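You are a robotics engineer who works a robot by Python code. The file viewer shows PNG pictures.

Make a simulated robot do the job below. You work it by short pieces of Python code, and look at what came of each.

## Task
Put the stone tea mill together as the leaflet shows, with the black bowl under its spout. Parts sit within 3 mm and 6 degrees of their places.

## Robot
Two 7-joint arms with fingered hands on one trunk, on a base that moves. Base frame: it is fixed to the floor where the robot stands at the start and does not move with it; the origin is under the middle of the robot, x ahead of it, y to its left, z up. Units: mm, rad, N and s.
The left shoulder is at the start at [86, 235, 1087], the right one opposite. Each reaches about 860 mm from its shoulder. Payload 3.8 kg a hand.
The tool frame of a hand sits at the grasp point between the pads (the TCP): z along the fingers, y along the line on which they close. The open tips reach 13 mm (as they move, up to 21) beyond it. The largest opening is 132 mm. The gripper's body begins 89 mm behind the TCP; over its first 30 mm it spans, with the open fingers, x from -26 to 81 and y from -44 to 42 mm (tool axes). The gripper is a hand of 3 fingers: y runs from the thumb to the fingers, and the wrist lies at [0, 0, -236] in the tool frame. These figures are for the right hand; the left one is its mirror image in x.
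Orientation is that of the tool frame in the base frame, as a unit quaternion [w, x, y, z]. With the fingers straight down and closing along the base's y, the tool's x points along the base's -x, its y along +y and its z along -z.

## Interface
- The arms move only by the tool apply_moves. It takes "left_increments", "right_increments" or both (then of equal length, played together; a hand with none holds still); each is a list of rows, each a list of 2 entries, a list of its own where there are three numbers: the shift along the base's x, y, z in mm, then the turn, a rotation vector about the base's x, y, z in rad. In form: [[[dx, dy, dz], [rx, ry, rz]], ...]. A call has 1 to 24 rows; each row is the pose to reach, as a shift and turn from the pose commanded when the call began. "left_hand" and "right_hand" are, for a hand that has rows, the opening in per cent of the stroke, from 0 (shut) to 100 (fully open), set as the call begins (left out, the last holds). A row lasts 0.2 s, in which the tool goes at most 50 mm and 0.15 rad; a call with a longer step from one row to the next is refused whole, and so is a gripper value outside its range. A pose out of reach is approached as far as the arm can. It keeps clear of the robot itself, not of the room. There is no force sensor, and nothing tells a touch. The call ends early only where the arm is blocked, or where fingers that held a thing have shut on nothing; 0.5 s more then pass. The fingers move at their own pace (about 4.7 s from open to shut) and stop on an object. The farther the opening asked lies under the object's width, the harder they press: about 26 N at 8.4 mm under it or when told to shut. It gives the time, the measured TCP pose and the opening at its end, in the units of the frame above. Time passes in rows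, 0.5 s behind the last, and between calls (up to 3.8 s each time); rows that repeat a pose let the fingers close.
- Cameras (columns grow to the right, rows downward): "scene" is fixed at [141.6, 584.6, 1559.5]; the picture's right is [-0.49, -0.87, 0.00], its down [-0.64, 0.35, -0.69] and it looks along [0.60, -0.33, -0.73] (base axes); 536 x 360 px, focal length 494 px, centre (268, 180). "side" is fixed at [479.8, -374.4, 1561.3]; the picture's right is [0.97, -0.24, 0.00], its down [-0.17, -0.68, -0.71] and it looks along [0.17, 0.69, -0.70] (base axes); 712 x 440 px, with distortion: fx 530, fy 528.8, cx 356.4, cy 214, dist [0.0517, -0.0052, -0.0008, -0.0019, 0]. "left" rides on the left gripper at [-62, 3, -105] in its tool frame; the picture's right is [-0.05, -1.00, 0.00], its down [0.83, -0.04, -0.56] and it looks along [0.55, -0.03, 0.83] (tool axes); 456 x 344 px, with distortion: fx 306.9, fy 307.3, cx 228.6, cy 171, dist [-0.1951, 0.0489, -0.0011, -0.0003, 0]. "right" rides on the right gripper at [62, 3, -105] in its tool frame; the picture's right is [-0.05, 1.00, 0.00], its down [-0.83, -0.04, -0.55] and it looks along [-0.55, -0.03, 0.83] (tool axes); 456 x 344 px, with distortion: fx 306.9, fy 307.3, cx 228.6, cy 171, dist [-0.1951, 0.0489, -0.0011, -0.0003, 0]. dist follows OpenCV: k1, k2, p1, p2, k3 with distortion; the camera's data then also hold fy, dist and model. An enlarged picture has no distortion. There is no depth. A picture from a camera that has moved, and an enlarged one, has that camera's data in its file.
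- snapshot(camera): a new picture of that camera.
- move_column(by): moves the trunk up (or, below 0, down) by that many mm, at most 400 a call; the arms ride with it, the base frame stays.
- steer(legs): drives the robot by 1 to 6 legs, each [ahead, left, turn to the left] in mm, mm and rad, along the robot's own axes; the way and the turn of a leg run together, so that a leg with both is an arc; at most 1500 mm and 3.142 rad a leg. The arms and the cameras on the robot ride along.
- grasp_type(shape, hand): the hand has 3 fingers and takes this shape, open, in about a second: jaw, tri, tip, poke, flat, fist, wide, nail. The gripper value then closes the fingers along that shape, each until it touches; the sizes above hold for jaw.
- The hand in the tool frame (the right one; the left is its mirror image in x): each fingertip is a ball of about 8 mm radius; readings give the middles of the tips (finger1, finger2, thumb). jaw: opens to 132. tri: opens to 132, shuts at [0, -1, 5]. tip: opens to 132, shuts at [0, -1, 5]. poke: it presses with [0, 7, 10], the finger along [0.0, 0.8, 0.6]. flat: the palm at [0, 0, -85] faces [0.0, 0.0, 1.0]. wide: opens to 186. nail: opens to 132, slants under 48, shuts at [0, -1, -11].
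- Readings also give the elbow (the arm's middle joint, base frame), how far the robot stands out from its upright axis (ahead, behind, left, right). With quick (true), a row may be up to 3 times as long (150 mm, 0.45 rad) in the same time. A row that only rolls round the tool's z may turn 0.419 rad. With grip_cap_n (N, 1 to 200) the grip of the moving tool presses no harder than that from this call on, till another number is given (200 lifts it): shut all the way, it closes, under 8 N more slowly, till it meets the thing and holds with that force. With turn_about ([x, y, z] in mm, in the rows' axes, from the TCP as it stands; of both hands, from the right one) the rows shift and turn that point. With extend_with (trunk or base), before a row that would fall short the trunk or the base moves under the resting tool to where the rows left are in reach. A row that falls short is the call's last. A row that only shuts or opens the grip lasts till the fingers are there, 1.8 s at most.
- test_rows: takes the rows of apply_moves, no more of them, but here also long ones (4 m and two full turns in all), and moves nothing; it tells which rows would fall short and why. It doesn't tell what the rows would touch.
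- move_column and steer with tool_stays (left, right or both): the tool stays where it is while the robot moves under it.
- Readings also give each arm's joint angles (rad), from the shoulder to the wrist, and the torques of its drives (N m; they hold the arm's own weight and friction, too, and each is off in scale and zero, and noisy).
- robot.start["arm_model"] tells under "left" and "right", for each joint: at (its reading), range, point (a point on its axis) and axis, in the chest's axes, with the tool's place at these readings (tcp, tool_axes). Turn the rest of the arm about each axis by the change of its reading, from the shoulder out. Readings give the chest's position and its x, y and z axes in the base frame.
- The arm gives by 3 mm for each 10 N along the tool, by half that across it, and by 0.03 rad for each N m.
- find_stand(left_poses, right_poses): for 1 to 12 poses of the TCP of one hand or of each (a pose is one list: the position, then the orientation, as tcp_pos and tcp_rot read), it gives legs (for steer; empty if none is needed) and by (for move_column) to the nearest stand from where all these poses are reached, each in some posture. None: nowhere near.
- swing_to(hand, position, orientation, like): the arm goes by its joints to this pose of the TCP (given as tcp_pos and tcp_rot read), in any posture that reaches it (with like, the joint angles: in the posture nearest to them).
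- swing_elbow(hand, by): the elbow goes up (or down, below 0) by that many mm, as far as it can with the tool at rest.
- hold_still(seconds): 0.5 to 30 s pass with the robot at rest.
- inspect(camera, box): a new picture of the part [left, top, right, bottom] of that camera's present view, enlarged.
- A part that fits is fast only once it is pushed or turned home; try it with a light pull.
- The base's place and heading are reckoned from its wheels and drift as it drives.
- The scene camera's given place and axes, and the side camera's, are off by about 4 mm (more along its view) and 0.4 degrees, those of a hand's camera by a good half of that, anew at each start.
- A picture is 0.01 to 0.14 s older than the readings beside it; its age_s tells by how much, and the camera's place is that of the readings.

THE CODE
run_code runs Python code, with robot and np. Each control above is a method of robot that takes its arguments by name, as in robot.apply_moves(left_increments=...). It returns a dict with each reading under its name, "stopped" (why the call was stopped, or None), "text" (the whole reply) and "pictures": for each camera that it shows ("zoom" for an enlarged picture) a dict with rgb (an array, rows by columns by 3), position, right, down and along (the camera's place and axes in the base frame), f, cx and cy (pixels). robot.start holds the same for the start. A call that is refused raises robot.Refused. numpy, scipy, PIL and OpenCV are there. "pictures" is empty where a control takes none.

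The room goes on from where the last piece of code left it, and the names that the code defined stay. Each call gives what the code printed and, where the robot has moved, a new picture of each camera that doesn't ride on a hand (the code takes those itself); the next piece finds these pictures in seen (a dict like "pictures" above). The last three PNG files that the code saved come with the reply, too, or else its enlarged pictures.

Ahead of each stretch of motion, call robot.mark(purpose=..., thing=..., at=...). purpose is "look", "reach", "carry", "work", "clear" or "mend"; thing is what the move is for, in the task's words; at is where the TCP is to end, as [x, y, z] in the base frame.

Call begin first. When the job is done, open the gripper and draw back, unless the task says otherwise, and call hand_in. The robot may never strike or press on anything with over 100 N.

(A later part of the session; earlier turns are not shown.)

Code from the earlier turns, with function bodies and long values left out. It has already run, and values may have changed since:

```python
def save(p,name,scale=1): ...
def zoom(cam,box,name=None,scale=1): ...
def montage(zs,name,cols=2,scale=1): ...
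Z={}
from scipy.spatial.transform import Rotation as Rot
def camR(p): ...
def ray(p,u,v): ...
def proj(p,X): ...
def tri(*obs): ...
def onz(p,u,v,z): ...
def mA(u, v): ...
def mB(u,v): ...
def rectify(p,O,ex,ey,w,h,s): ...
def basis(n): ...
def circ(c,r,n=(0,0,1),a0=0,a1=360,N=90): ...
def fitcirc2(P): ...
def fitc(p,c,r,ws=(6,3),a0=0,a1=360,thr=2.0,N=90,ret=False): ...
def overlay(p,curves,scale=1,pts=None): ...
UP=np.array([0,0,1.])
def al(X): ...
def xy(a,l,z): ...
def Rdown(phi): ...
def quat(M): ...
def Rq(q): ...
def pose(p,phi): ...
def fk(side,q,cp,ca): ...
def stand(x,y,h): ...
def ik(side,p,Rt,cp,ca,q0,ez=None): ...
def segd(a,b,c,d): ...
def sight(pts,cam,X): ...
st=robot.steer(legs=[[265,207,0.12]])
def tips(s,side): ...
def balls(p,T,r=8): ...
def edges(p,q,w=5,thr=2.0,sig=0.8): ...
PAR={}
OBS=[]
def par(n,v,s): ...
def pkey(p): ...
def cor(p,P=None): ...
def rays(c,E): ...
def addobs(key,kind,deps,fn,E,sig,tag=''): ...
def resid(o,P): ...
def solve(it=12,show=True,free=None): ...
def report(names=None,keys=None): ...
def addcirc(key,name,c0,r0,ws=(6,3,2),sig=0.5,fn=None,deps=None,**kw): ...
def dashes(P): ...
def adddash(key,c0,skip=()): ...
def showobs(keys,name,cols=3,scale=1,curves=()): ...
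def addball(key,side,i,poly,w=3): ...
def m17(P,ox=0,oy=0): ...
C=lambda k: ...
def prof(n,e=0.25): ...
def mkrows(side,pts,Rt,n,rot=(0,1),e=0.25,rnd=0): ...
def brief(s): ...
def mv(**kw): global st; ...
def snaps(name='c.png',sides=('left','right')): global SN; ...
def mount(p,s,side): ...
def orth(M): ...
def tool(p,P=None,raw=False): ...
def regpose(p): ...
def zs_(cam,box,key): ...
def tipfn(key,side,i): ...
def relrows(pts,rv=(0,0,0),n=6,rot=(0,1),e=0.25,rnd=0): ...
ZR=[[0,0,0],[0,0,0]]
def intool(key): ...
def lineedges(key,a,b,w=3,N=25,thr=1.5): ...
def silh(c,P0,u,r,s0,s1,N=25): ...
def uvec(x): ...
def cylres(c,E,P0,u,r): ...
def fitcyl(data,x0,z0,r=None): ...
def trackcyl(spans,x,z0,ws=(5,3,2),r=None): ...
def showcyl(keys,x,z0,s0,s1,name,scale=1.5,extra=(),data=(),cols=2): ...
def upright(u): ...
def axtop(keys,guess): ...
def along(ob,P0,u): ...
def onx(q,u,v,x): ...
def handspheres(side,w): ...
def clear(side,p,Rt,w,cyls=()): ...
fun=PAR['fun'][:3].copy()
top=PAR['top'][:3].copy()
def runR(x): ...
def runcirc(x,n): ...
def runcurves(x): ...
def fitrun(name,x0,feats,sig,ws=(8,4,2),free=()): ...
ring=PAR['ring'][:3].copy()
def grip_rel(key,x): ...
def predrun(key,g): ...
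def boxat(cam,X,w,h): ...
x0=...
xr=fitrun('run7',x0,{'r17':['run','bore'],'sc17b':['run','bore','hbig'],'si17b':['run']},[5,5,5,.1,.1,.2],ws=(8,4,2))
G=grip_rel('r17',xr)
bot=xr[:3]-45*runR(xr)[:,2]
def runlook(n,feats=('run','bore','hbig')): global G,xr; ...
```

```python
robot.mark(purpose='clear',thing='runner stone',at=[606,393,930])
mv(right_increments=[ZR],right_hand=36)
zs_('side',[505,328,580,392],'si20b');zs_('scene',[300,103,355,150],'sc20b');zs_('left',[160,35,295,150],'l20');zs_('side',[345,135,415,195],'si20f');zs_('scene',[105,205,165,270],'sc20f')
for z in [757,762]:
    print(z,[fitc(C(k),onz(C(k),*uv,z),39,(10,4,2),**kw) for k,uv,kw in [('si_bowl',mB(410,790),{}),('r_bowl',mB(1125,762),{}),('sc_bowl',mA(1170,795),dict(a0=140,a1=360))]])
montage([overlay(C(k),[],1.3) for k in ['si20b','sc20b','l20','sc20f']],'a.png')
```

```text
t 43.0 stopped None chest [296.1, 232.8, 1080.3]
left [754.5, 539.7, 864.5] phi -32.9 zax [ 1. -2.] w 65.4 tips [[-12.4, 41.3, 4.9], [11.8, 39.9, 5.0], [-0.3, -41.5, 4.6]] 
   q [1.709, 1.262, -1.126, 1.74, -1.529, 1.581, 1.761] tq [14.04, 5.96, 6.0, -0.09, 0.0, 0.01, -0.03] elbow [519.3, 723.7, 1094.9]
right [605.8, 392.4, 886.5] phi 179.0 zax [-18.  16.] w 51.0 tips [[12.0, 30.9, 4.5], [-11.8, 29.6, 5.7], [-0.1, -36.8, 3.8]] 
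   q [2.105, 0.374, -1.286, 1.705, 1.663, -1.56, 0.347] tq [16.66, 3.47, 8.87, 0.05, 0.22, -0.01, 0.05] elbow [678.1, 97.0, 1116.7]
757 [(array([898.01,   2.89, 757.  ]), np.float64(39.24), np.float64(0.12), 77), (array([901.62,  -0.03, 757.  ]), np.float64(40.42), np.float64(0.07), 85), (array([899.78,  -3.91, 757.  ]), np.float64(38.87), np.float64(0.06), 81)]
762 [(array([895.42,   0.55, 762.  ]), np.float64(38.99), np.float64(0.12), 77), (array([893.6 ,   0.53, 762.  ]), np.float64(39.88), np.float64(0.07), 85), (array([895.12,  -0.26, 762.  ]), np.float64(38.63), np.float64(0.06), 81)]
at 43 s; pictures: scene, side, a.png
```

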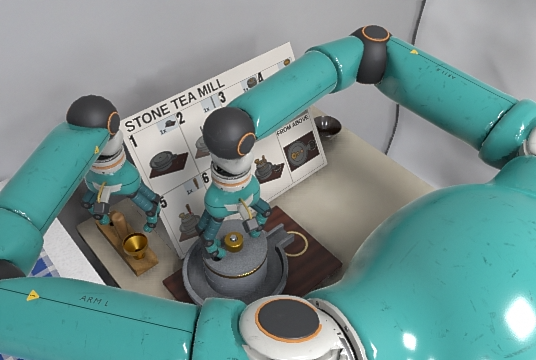

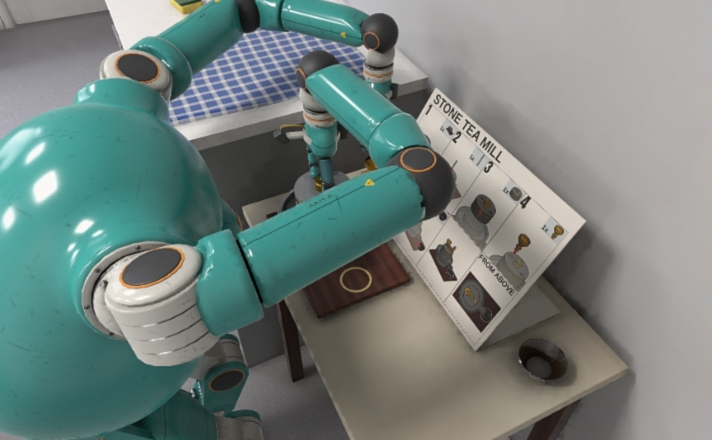

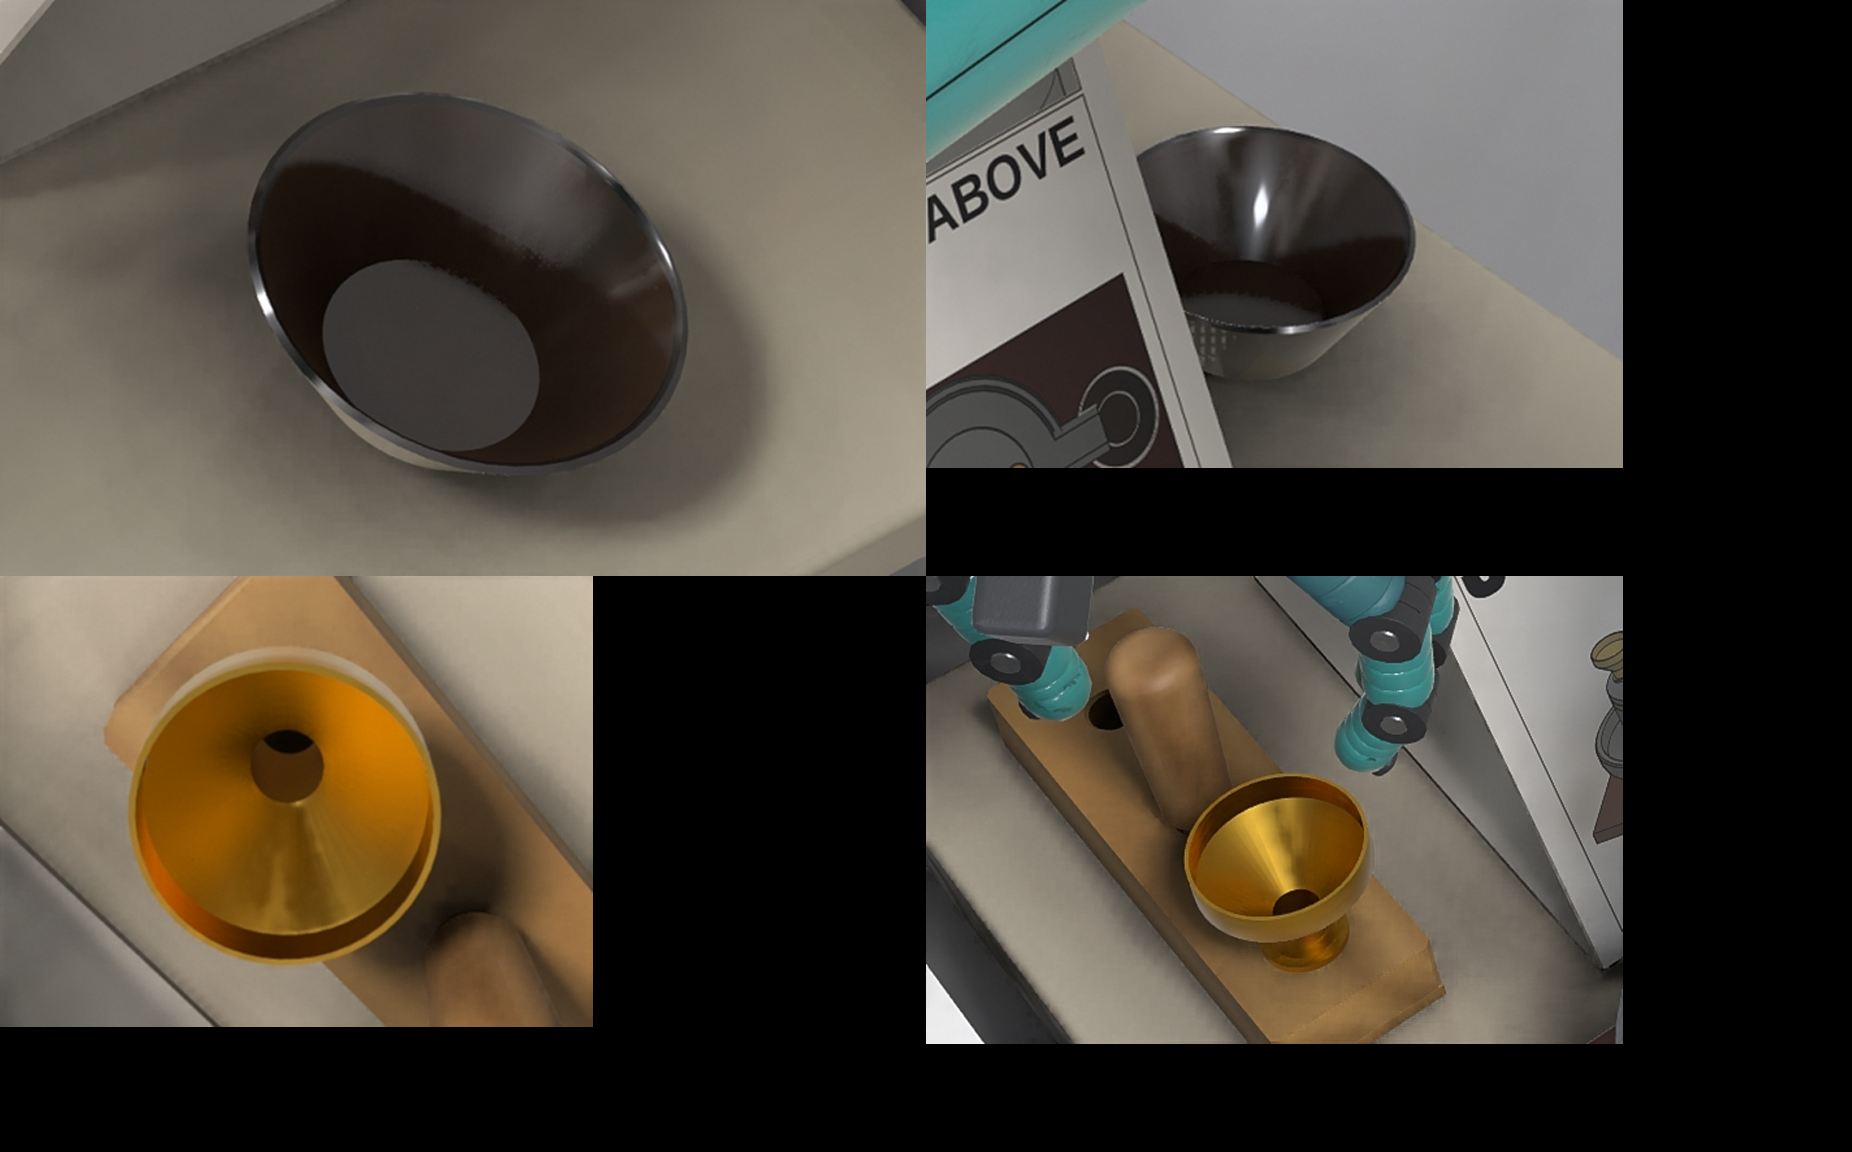

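```python
OBS[:]=[o for o in OBS if o['tag']!='fun']
for k in ['l20','sc20f','si_rack','si1_rf']: print(k,fitc(C(k),fun,22.6,(1.5,1.2)),fitc(C(k),fun,24,(1.5,1.2)))
def prof_curves(c,u,pr,N=36): return [circ(c+u*h,r,u,N=N) for h,r in pr]
FP=[(0,24),(-9,24),(-41.5,12)]
montage([overlay(C('si_rack'),prof_curves(fun,UP,FP),2),overlay(C('sc20f'),prof_curves(fun,UP,FP),2)],'a.png',1)
bowl=np.array([895.,0.3,762.])
for phi in (252,267,282,297,312): print(phi,clear('right',bowl+[0,0,3],Rdown(phi),104),clear('right',bowl+[0,0,65],Rdown(phi),104))
p0=np.array(st['right_tcp_pos'])
rr=mkrows('right',[p0+[0,0,50],xy(690,150,936),xy(760,-185,860),bowl+[-3,-3,65]],Rdown(282),24,rot=(0.08,0.8),rnd=25,e=0.2)
R0_=Rq(st['right_tcp_rot'])
print([clear('right',p0+r[0],Rot.from_rotvec(r[1]).as_matrix()@R0_,min(104,51+5.6*(i+1)),{'hub':(top,16.3,896),'run':(top,57,871)}) for i,r in enumerate(rr)])
print(robot.test_rows(right_increments=rr)['text'],np.abs(np.diff([r[1] for r in rr],axis=0)).max(),np.linalg.norm(np.diff([r[0] for r in rr],axis=0),axis=1).max())
```

```text
l20 (array([752.65, 537.26, 795.75]), np.float64(23.05), np.float64(0.02), 90) (array([752.68, 537.32, 795.75]), np.float64(24.16), np.float64(0.02), 89)
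sc20f (array([752.47, 536.21, 795.75]), np.float64(22.9), np.float64(0.04), 90) (array([752.33, 536.88, 795.75]), np.float64(23.54), np.float64(0.12), 67)
si_rack (array([752.49, 536.68, 795.75]), np.float64(22.95), np.float64(0.05), 72) (array([752.5 , 536.62, 795.75]), np.float64(24.09), np.float64(0.08), 65)
si1_rf (array([752.51, 536.7 , 795.75]), np.float64(22.95), np.float64(0.06), 74) (array([752.17, 536.3 , 795.75]), np.float64(23.84), np.float64(0.15), 56)
252 {'leaf': 22.7, 'counter': 599.8} {'leaf': 26.3, 'counter': 599.8}
267 {'leaf': 33.2, 'counter': 609.1} {'leaf': 36.8, 'counter': 612.0}
282 {'leaf': 32.6, 'counter': 609.1} {'leaf': 38.9, 'counter': 611.0}
297 {'leaf': 33.3, 'counter': 609.1} {'leaf': 40.4, 'counter': 612.0}
312 {'leaf': 34.7, 'counter': 609.1} {'leaf': 36.5, 'counter': 610.0}
[{'leaf': 157.1, 'counter': 147.3, 'hub': 11.6, 'run': 9.2}, {'leaf': 163.1, 'counter': 147.9, 'hub': 14.8, 'run': 22.1}, {'leaf': 170.9, 'counter': 150.9, 'hub': 23.9, 'run': 39.0}, {'leaf': 176.8, 'counter': 165.1, 'hub': 28.7, 'run': 51.4}, {'leaf': 178.1, 'counter': 193.0, 'hub': 28.1, 'run': 52.9}, {'leaf': 179.2, 'counter': 221.1, 'hub': 30.4, 'run': 52.8}, {'leaf': 170.7, 'counter': 248.8, 'hub': 45.1, 'run': 51.4}, {'leaf': 156.5, 'counter': 276.9, 'hub': 65.1, 'run': 52.3}, {'leaf': 140.8, 'counter': 305.8, 'hub': 89.5, 'run': 64.0}, {'leaf': 125.7, 'counter': 336.5, 'hub': 118.4, 'run': 86.0}, {'leaf': 111.5, 'counter': 369.0, 'hub': 150.2, 'run': 114.3}, {'leaf': 97.9, 'counter': 402.4, 'hub': 182.9, 'run': 145.6}, {'leaf': 84.8, 'counter': 436.7, 'hub': 216.4, 'run': 178.8}, {'leaf': 72.4, 'counter': 471.8, 'hub': 251.1, 'run': 212.9}, {'leaf': 60.8, 'counter': 507.6, 'hub': 286.7, 'run': 247.6}, {'leaf': 52.7, 'counter': 543.8, 'hub': 323.0, 'run': 283.1},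 {'leaf': 54.8, 'counter': 574.2, 'hub': 359.7, 'run': 319.4}, {'leaf': 62.4, 'counter': 600.3, 'hub': 391.3, 'run': 353.8}, {'leaf': 65.4, 'counter': 611.8, 'hub': 406.5, 'run': 367.9}, {'leaf': 61.5, 'counter': 612.4, 'hub': 413.8, 'run': 373.2}, {'leaf': 61.4, 'counter': 612.7, 'hub': 419.5, 'run': 378.8}, {'leaf': 53.1, 'counter': 613.0, 'hub': 424.6, 'run': 383.9}, {'leaf': 45.9, 'counter': 613.2, 'hub': 428.3, 'run': 387.6}, {'leaf': 42.5, 'counter': 613.3, 'hub': 430.3, 'run': 389.6}]
every row is in reach
right fingertips at the last pose, as now bent (base frame): [[865.0, -21.0, 821.0], [860.0, 3.0, 821.0], [928.0, 5.0, 822.0]] 0.12404372744540737 31.110325494180223
at 43 s; pictures: scene, side, a.png
```

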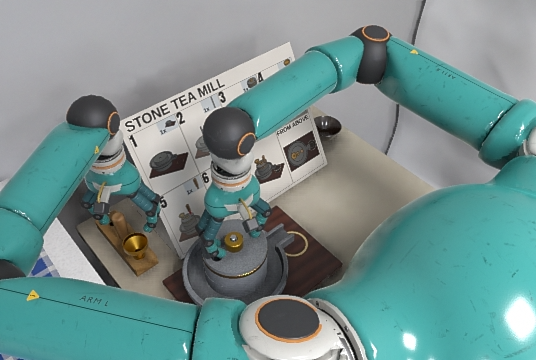

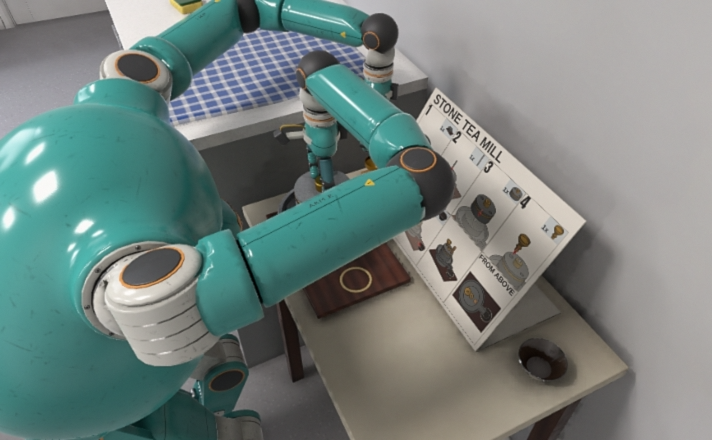

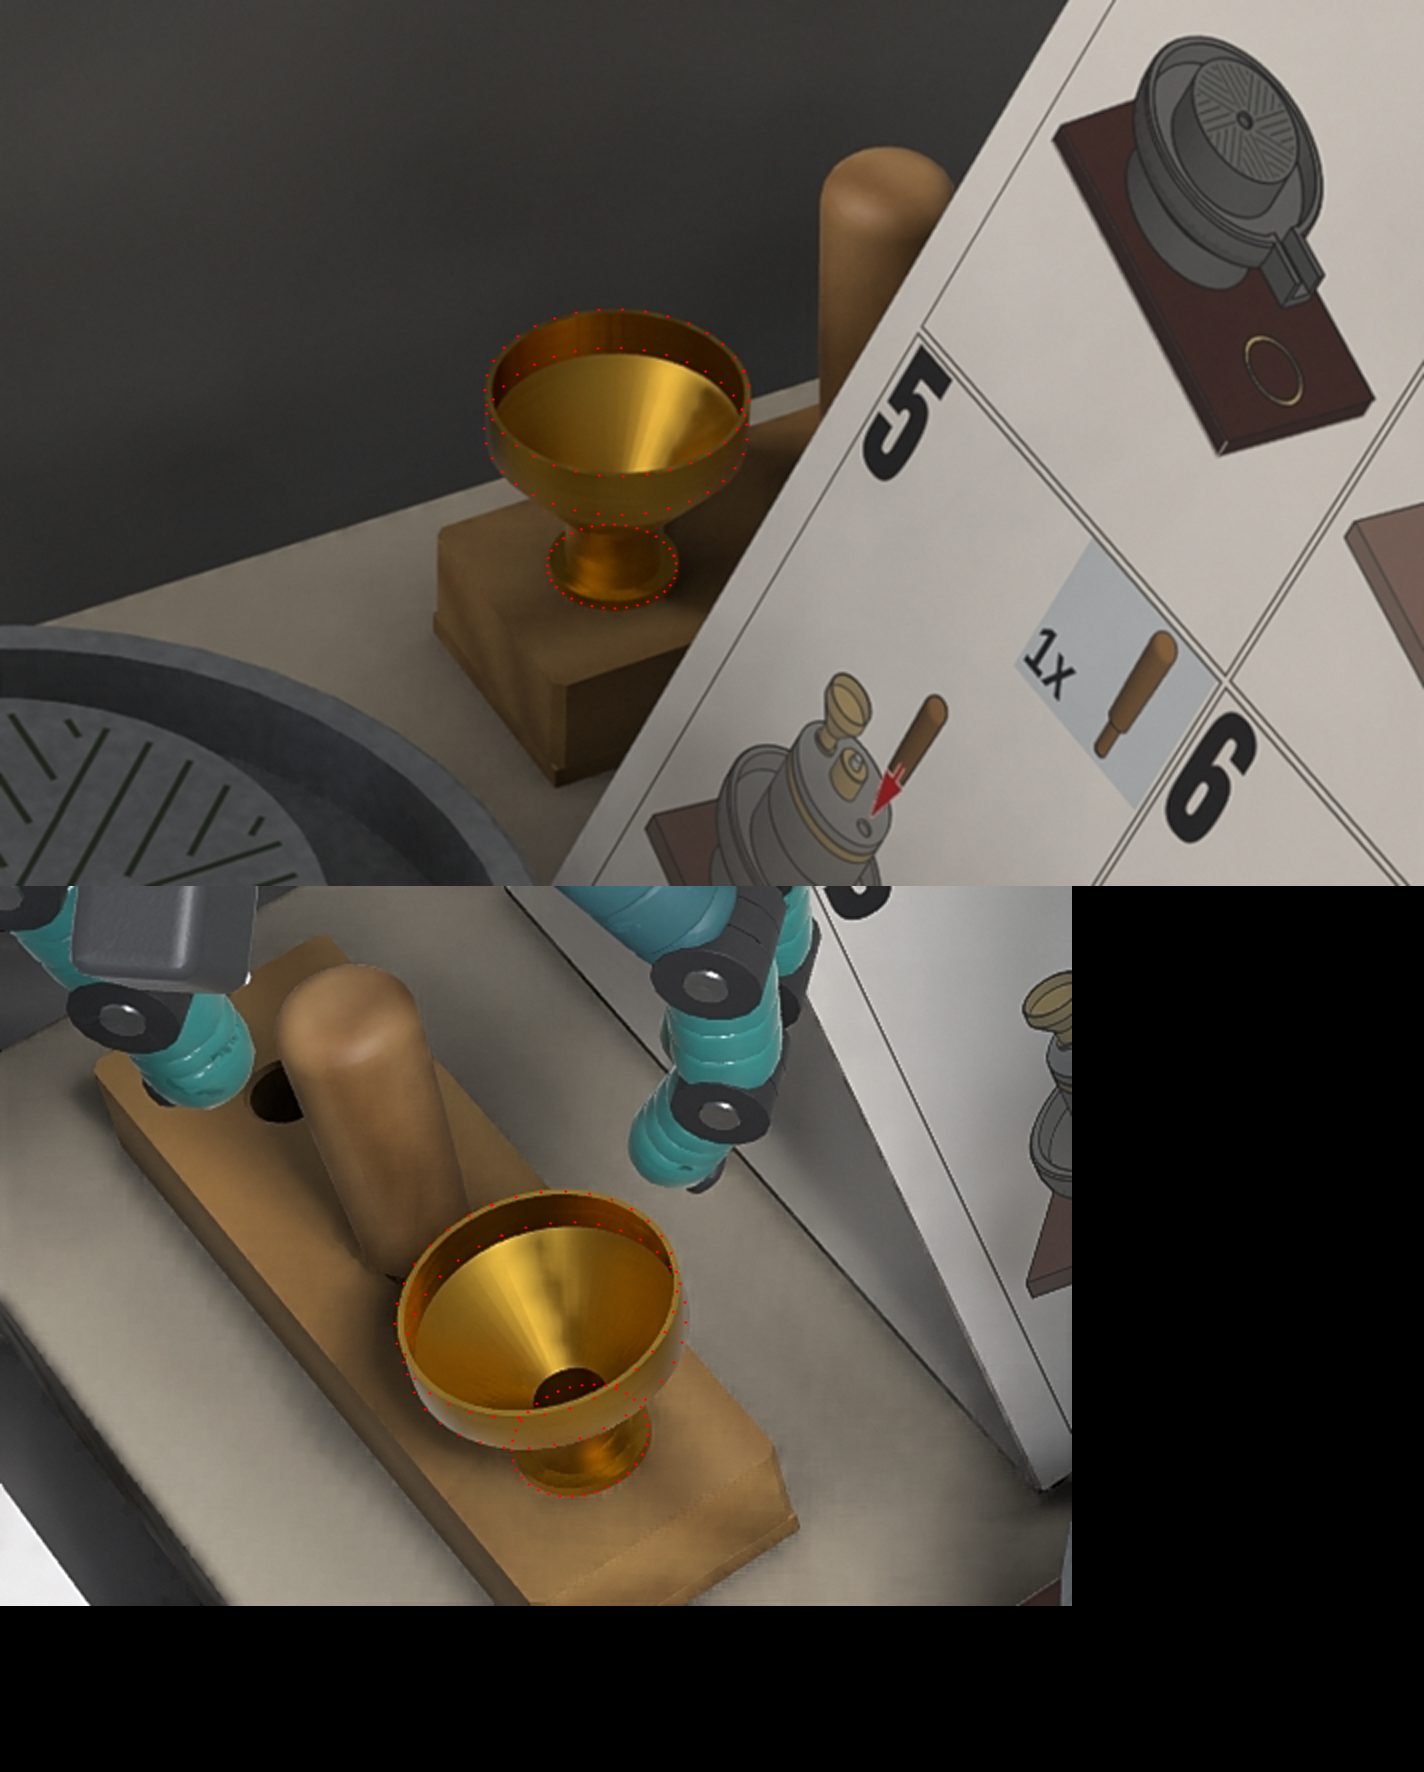

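```python
robot.mark(purpose='clear',thing='runner stone (right hand goes on to wait over the black bowl)',at=[892,-3,827])
mv(right_increments=rr,right_hand=79)
zs_('left',[160,35,295,150],'l21');zs_('side',[345,135,415,195],'si21f');zs_('scene',[105,205,165,270],'sc21f')
zs_('scene',boxat('scene',xr[:3]-[0,0,15],85,80),'sc21');zs_('side',boxat('side',xr[:3]-[0,0,15],85,80),'si21')
xr=fitrun('run21',xr,{'sc21':['run','hbig','hsmall'],'si21':['run','hbig','hsmall']},[5,5,5,.1,.1,.2],ws=(6,3,2))
PAR.pop('fun')
for k in ['l21','sc21f','si21f']: print(addcirc(k,'fun',[752.5,536.7,795.75],22.8,(1.5,1.2)))
solve(4,show=False,free=['fun',pkey(Z['l21'])]);report(['fun',pkey(Z['l21'])],['l21','sc21f','si21f'])
montage([overlay(C('sc21'),runcurves(xr),1.5),overlay(C('si21'),runcurves(xr),1.2)],'a.png')
snaps()
```

```text
t 48.5 stopped None chest [296.2, 232.9, 1080.1]
left [754.5, 539.7, 864.7] phi -32.9 zax [ 1. -2.] w 65.4 tips [[-12.4, 41.3, 4.9], [11.8, 39.9, 5.0], [-0.3, -41.5, 4.6]] 
   q [1.709, 1.262, -1.126, 1.74, -1.527, 1.581, 1.761] tq [13.58, 5.91, 6.1, -0.28, 0.01, 0.03, -0.02] elbow [519.3, 723.7, 1094.9]
right [891.6, -0.8, 824.0] phi -77.7 zax [-3.  3.] w 102.5 tips [[11.8, 59.3, 4.3], [-12.4, 59.8, 5.8], [-0.7, -60.8, 3.7]] 
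   q [1.679, 1.141, -1.147, 1.33, 1.548, -1.539, -2.676] tq [16.89, 6.28, 8.91, 0.36, 0.03, 0.01, 0.06] elbow [644.0, -165.1, 1074.1]
run21 [605.74 394.03 871.13] tilt [-1.05 -0.79] yaw -78.46791861880003 sd [0.05 0.05 0.06 1.66 1.11 0.1 ]
top [605.69 394.65 825.17  57.03] +- [0.26 0.24 0.82 0.07]
sc21/run:0.07(88) sc21/hbig:0.05(36) sc21/hsmall:0.08(35) si21/run:0.04(88) si21/hbig:0.05(25) si21/hsmall:0.05(35)
(array([752.62, 537.27, 795.75]), np.float64(23.05637766639069))
(array([752.48, 536.21, 795.75]), np.float64(22.910071955702445))
(array([752.45, 536.69, 795.75]), np.float64(22.955056189142283))
fun [752.28 536.28 796.08  22.95] +- [0.08 0.07 0.09 0.04]
pose_left_700.1_570.7_970.2 [ 0.02 -0.69 -0.73  0.37 -1.   -1.97] +- [0.24 0.23 0.36 1.12 1.11 1.48]
l21/fun:0.03(89) sc21f/fun:0.06(90) si21f/fun:0.07(77)
at 48 s; pictures: scene, side, a.png, c.png
```

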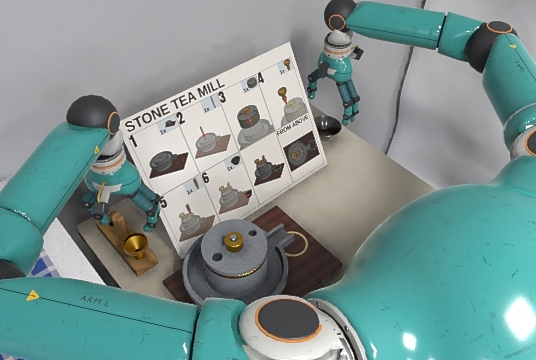

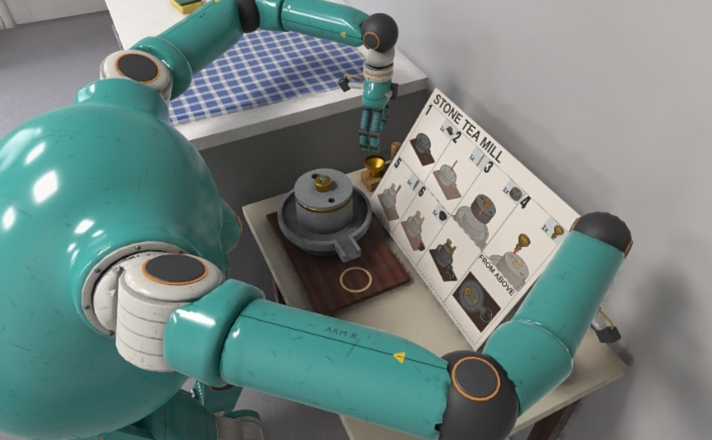

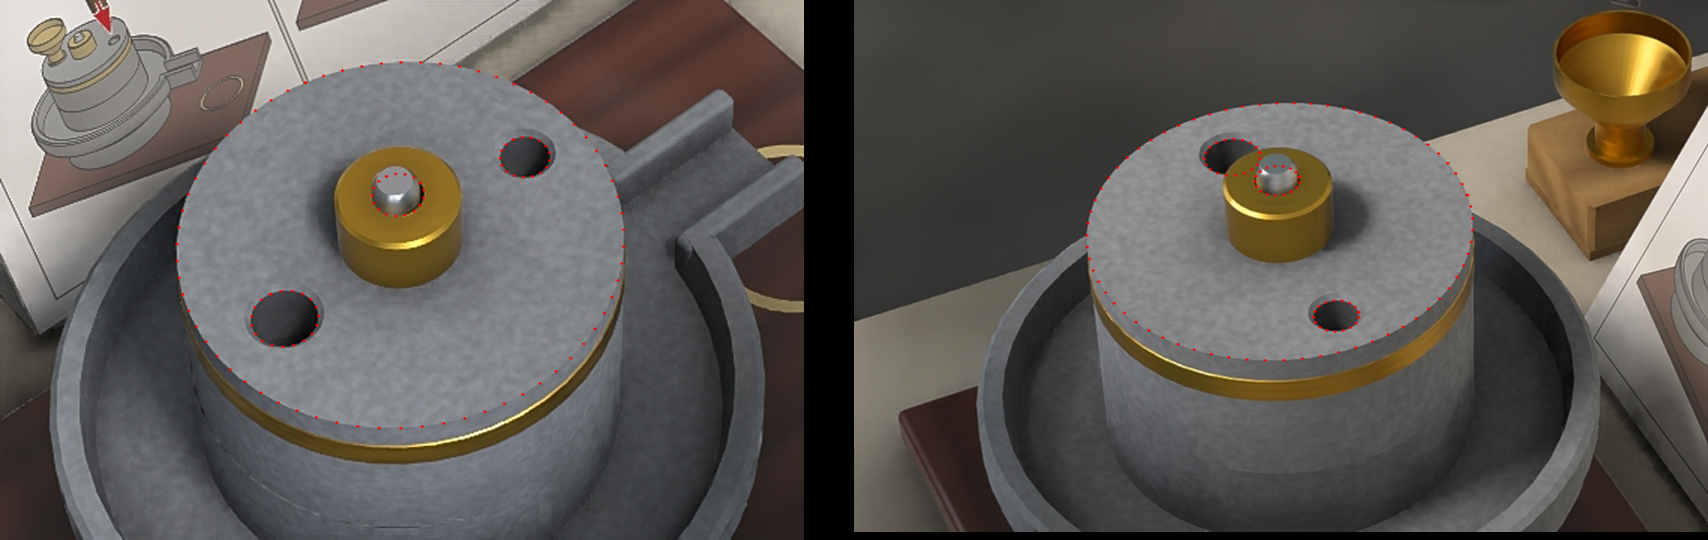

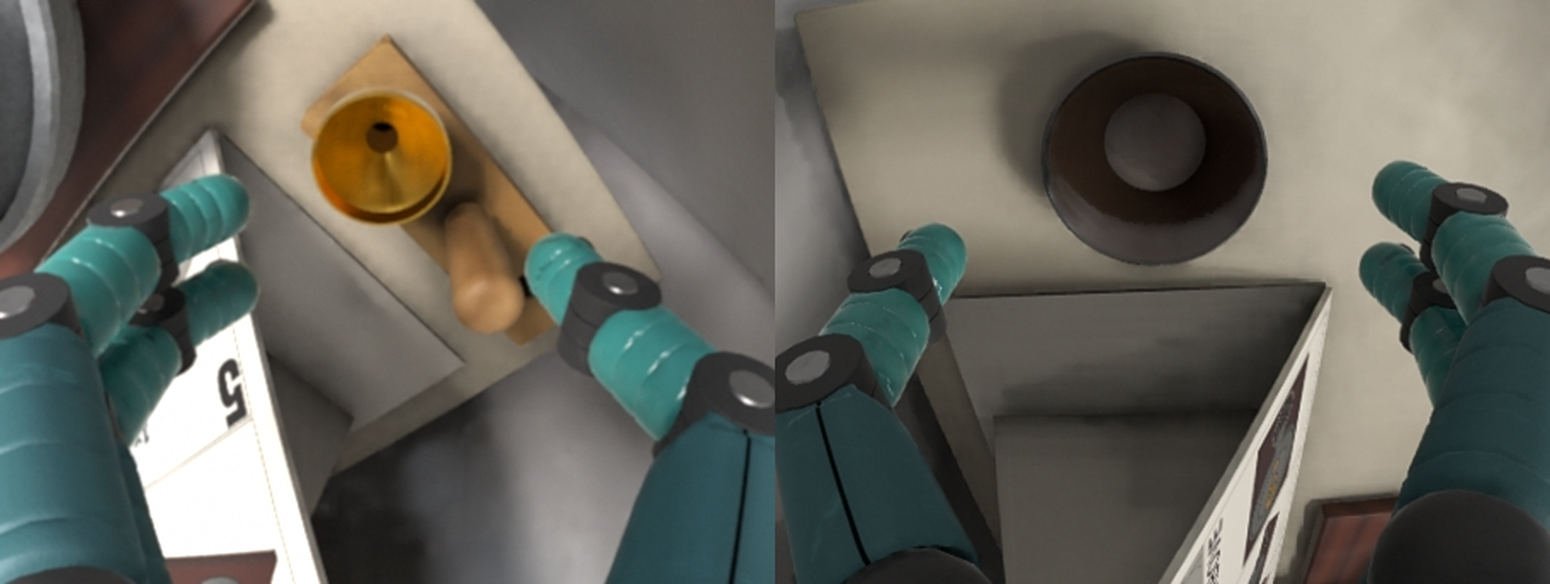

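```python
XR=xr.copy();fun=PAR['fun'][:3].copy()
t,Rt=tool(Z['l21']);goal=np.r_[fun[:2],796.6]-0.55*Rt[:,1];print(t,goal-t)
robot.mark(purpose='reach',thing='funnel',at=[float(v) for v in goal])
mv(left_increments=relrows([[*(goal-t)[:2],-35],goal-t],n=7,rnd=12))
zs_('left',[100,80,360,260],'l22');zs_('side',[340,130,415,195],'si22f');zs_('scene',[95,195,175,275],'sc22f')
for k in ['l22','sc22f','si22f']: print(k,fitc(C(k),fun,22.9,(4,1.5)))
t,Rt=tool(Z['l22']);c=fitc(C('l22'),fun,22.9,(4,1.5));print(Rt.T@(c[0]-t))
montage([overlay(C(k),[circ(fun,22.95,N=30)],1.4) for k in ['l22','sc22f','si22f']],'a.png')
```

```text
[754.29 538.44 865.  ] [ -1.71  -1.7  -68.4 ]
t 50.7 stopped None chest [296.2, 232.9, 1080.1]
left [751.6, 537.2, 797.3] phi -32.9 zax [ 1. -2.] w 65.4 tips [[-12.4, 41.3, 4.9], [11.8, 39.9, 5.0], [-0.3, -41.5, 4.6]] 
   q [1.599, 1.223, -1.166, 1.744, -1.625, 1.468, 1.773] tq [13.31, 6.4, 6.04, 0.49, -0.05, -0.04, 0.03] elbow [521.3, 725.3, 1064.1]
right [891.5, -0.8, 823.9] phi -77.7 zax [-3.  3.] w 102.5 tips [[11.8, 59.3, 4.3], [-12.4, 59.8, 5.8], [-0.7, -60.8, 3.7]] 
   q [1.677, 1.141, -1.145, 1.332, 1.548, -1.539, -2.676] tq [17.14, 5.9, 8.86, 0.14, 0.13, -0.05, 0.04] elbow [644.0, -165.1, 1074.1]
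l22 (array([752.68, 536.3 , 796.08]), np.float64(23.0), np.float64(0.03), 90)
sc22f (array([752.25, 536.25, 796.08]), np.float64(22.86), np.float64(0.06), 90)
si22f (array([752.29, 536.24, 796.08]), np.float64(23.09), np.float64(0.06), 61)
[ 1.15 -0.6   1.89]
at 51 s; pictures: scene, side, a.png
```

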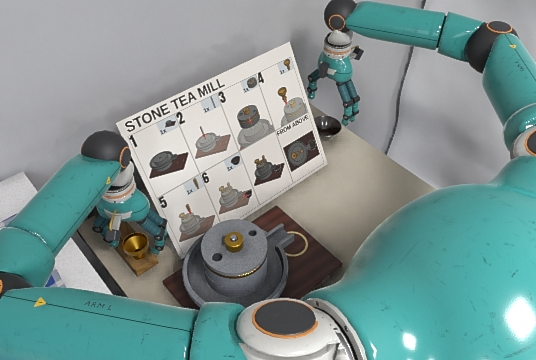

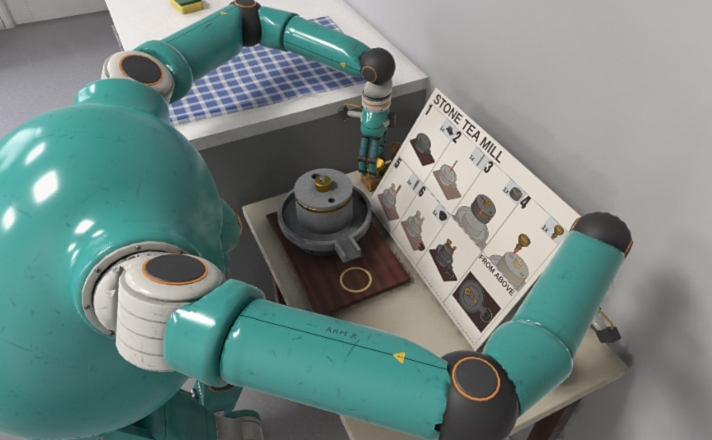

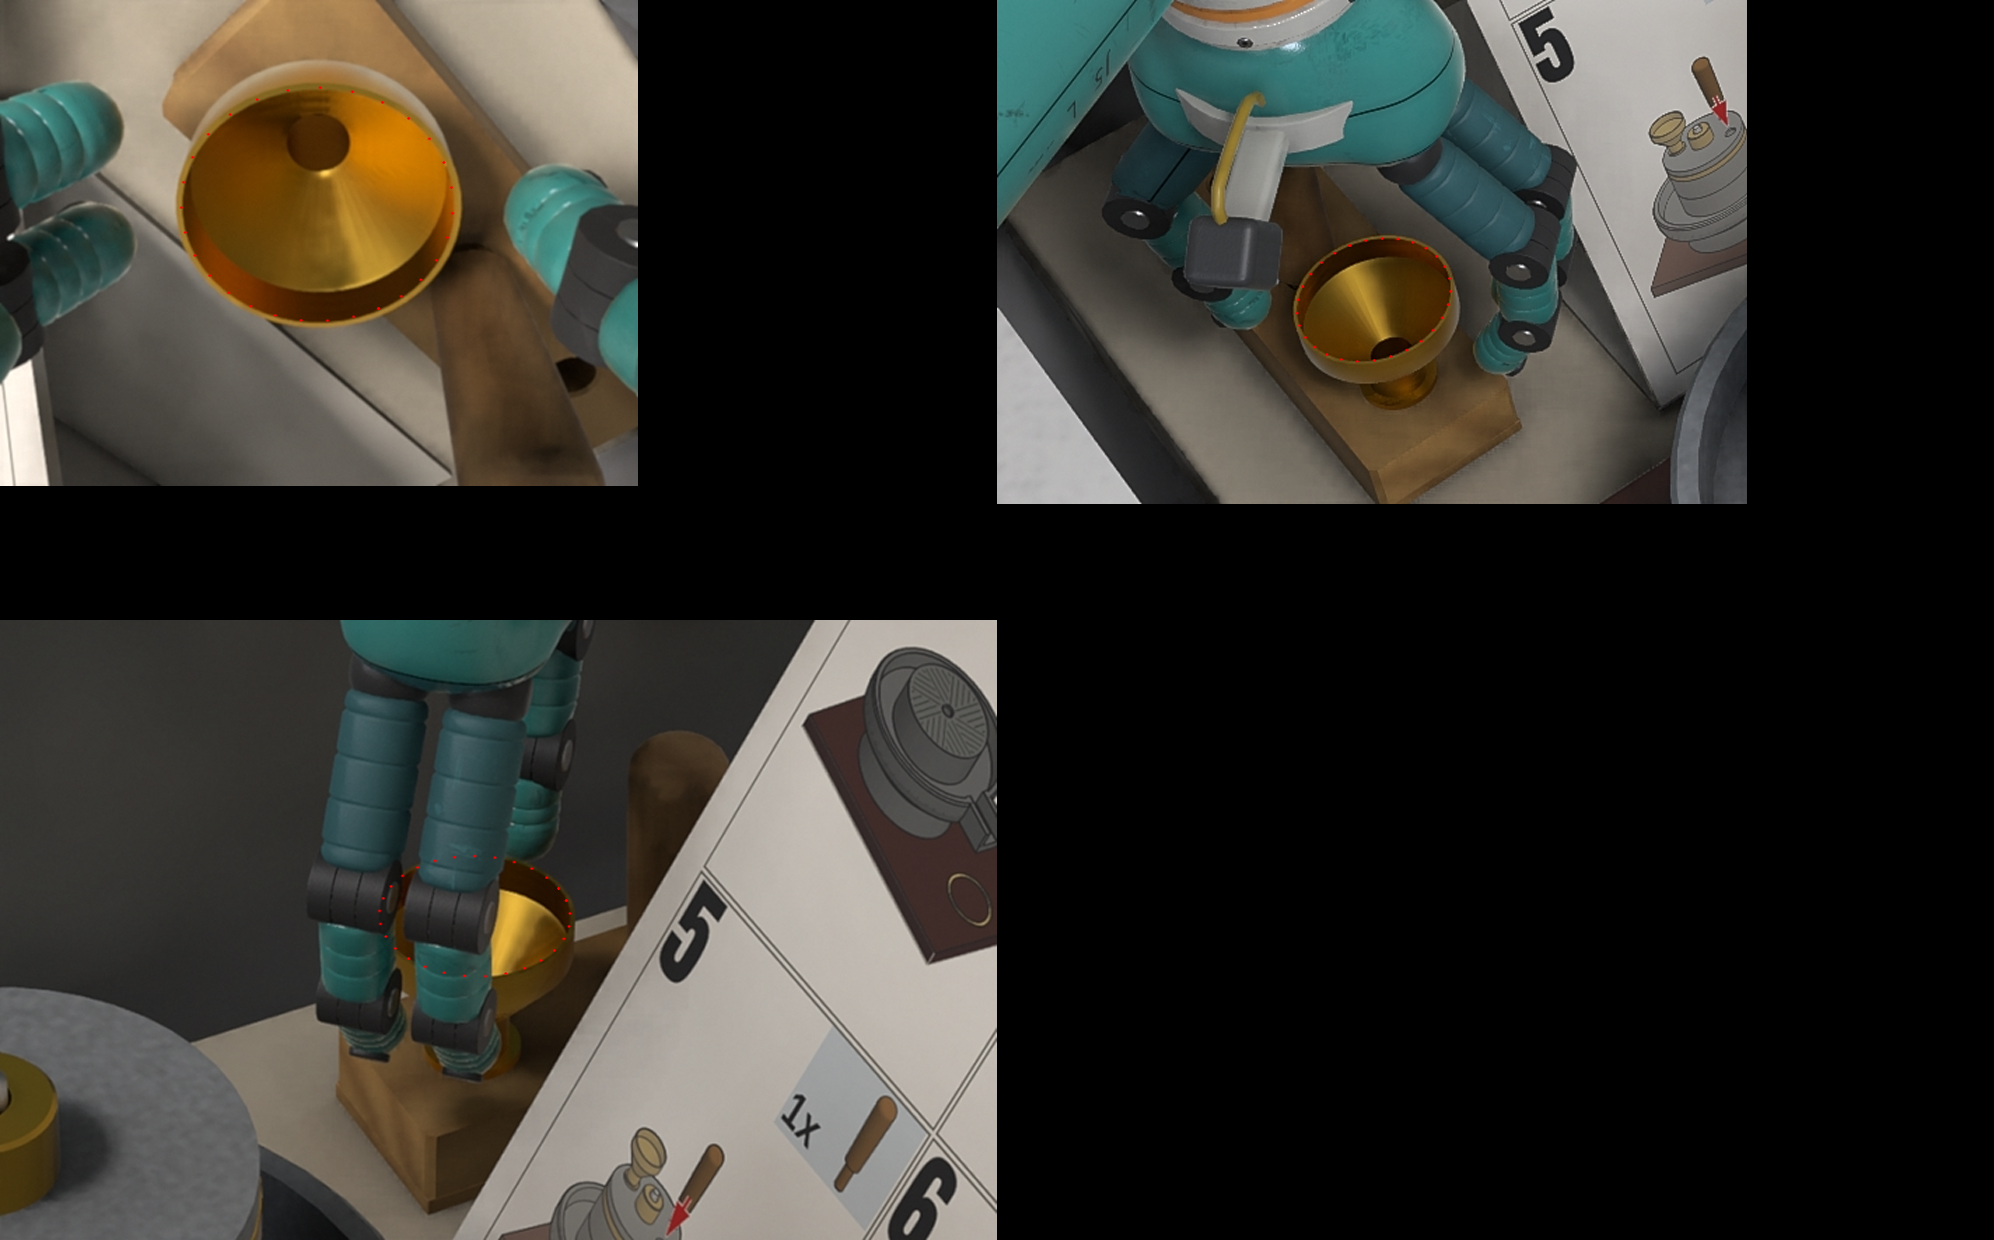

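```python
sh=[float(v) for v in Rt@np.array([0.9,-1.0,1.0])]
mv(left_increments=[[sh,[0,0,0]]]*4,left_hand=0,grip_cap_n=12)
zs_('left',[100,80,360,260],'l23');zs_('side',[340,130,415,195],'si23f');zs_('scene',[95,195,175,275],'sc23f')
for k in ['l23','sc23f','si23f']: print(k,fitc(C(k),fun,22.9,(4,1.5)))
print(fitc(intool('l23'),[0,0.5,0.5],22.9,(4,1.5)))
montage([overlay(C(k),[circ(fun,22.95,N=30)],1.4) for k in ['l23','sc23f']],'a.png')
```

```text
t 52.0 stopped None chest [296.2, 232.8, 1080.1]
left [752.9, 537.2, 798.1] phi -32.9 zax [ 1. -2.] w 41.9 tips [[-12.0, 28.4, 6.5], [12.4, 28.7, 5.5], [0.6, -30.9, 3.7]] 
   q [1.6, 1.22, -1.166, 1.737, -1.623, 1.468, 1.768] tq [13.68, 6.13, 5.9, 0.28, -0.02, 0.0, -0.02] elbow [524.3, 722.9, 1065.8]
right [891.5, -0.9, 823.9] phi -77.7 zax [-3.  3.] w 102.5 tips [[11.8, 59.3, 4.3], [-12.4, 59.8, 5.8], [-0.7, -60.8, 3.7]] 
   q [1.677, 1.141, -1.145, 1.332, 1.548, -1.539, -2.676] tq [17.65, 6.18, 8.73, 0.14, 0.13, -0.11, 0.08] elbow [644.0, -165.1, 1074.1]
l23 (array([752.75, 536.94, 796.08]), np.float64(22.97), np.float64(0.02), 86)
sc23f (array([752.41, 536.43, 796.08]), np.float64(22.86), np.float64(0.05), 82)
si23f (array([752.77, 536.19, 796.08]), np.float64(22.75), np.float64(0.06), 45)
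(array([-0.77,  0.1 ,  0.5 ]), np.float64(22.63), np.float64(0.02), 87)
at 52 s; pictures: scene, side, a.png
```

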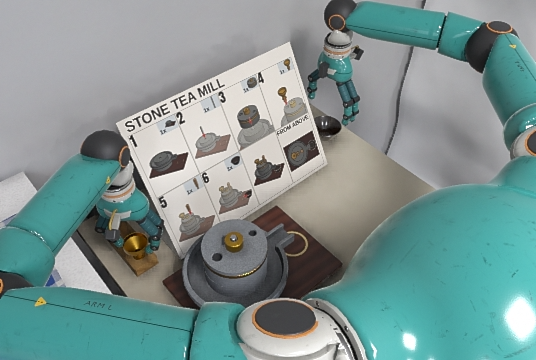

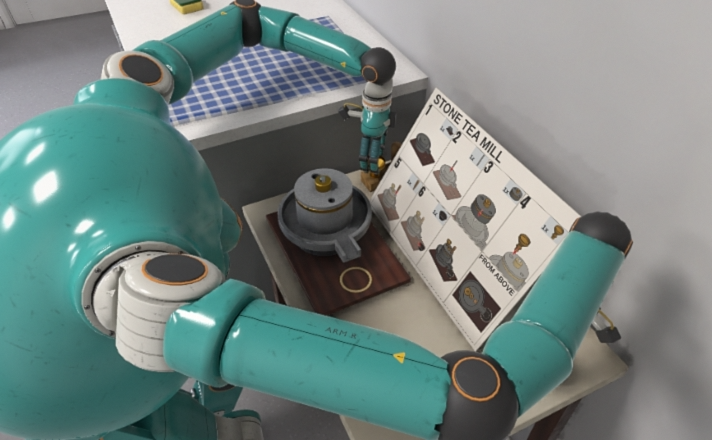

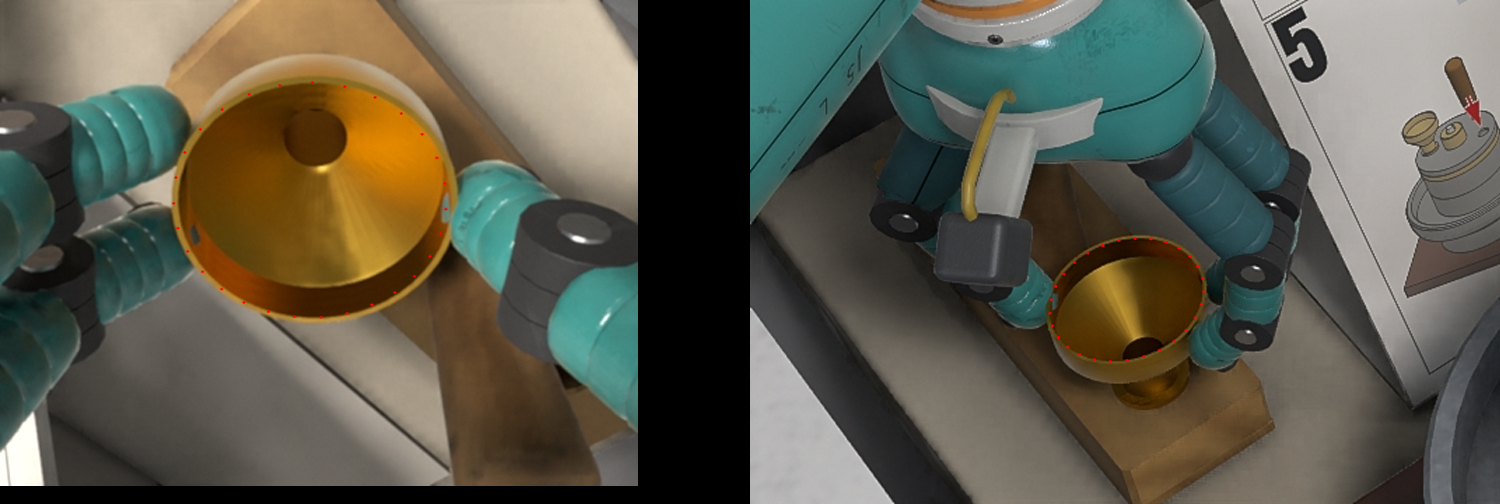

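```python
HB=runcirc(XR,'hbig')[0]+[0,0,1.55];HS=runcirc(XR,'hsmall')[0]+[0,0,1.55];print(HB,HS)
t,Rt=tool(Z['l23']);D=HB+[0,0,73]-fun
robot.mark(purpose='carry',thing='funnel',at=[float(HB[0]),float(HB[1]),914.])
rows=relrows([[0,0,62],[D[0]*.4,D[1]*.4,D[2]+8],[D[0]*.85,D[1]*.85,D[2]+8],D],n=14,rnd=25,e=0.3)
print(np.array([r[0] for r in rows]));print([min(clear('left',t+r[0],Rt,44,{'handle':([804,547.5],11.5,832)}).values()) for r in rows])
mv(left_increments=rows)
zs_('left',[110,20,350,250],'l24');zs_('side',boxat('side',HB+[0,0,35],75,70),'si24');zs_('scene',boxat('scene',HB+[0,0,35],70,70),'sc24')
print(fitc(intool('l24'),[0,0.5,0.5],22.9,(4,1.5)))
FP=[(0,24),(-41.8,12),(-62,7.9)]
montage([overlay(C(k),prof_curves(fun+D,UP,FP,24),1.5) for k in ['l24','sc24','si24']],'a.png')
```

```text
[598.35 430.28 871.15] [613.95 353.83 871.11]
[[   0.      0.      6.1 ]
 [   0.      0.     18.83]
 [  -0.06   -0.04   38.16]
 [  -4.1    -2.82   62.44]
 [ -15.38  -10.59   85.5 ]
 [ -29.65  -20.42  107.3 ]
 [ -43.92  -30.24  129.1 ]
 [ -59.42  -40.92  147.8 ]
 [ -79.17  -54.52  155.8 ]
 [-102.    -70.23  156.07]
 [-123.3   -84.91  155.22]
 [-138.98  -95.7   152.88]
 [-149.1  -102.67  149.74]
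 [-153.93 -106.    148.07]]
[15.0, 15.1, 18.0, 30.0, 51.1, 70.6, 85.2, 98.5, 109.9, 120.0, 129.0, 135.0, 138.4, 139.7]
t 55.2 stopped None chest [297.2, 233.6, 1080.1]
left [598.6, 431.1, 943.3] phi -32.7 zax [ 1. -2.] w 39.9 tips [[-11.6, 27.9, 4.9], [11.8, 28.2, 5.0], [0.3, -29.3, 4.0]] 
   q [1.89, 1.286, -1.007, 2.328, -1.271, 1.676, 2.398] tq [11.73, 2.75, 4.79, -1.99, 0.11, 0.05, 0.02] elbow [521.8, 718.6, 1139.1]
right [891.5, -0.8, 823.8] phi -77.7 zax [-3.  3.] w 102.5 tips [[11.8, 59.3, 4.3], [-12.4, 59.8, 5.8], [-0.7, -60.8, 3.7]] 
   q [1.681, 1.143, -1.145, 1.333, 1.548, -1.541, -2.676] tq [17.27, 6.07, 8.55, 0.4, 0.12, -0.08, 0.08] elbow [641.9, -167.8, 1071.6]
(array([-0.  ,  0.62,  0.5 ]), np.float64(23.25), np.float64(0.09), 66)
at 55 s; pictures: scene, side
```

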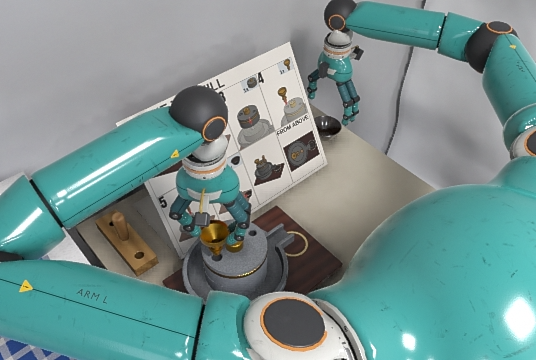

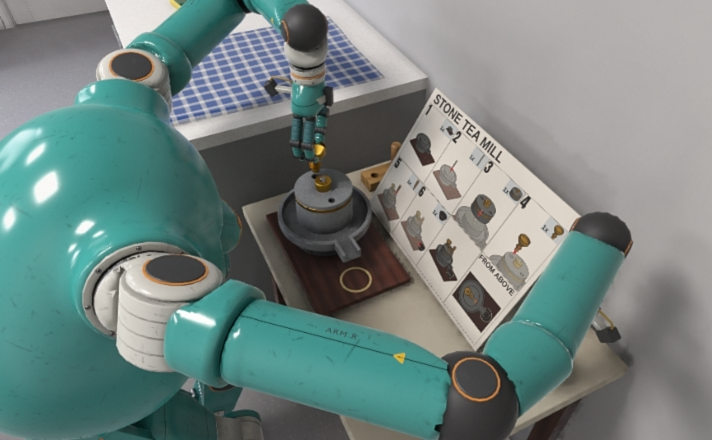

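```python
montage([overlay(C(k),prof_curves(fun+D,UP,FP,24),1.8) for k in ['l24','sc24']],'f1.png')
montage([overlay(C(k),prof_curves(fun+D,UP,FP,24),2) for k in ['si24']],'f2.png',1)
```

```text
at 55 s; pictures: f1.png, f2.png
```

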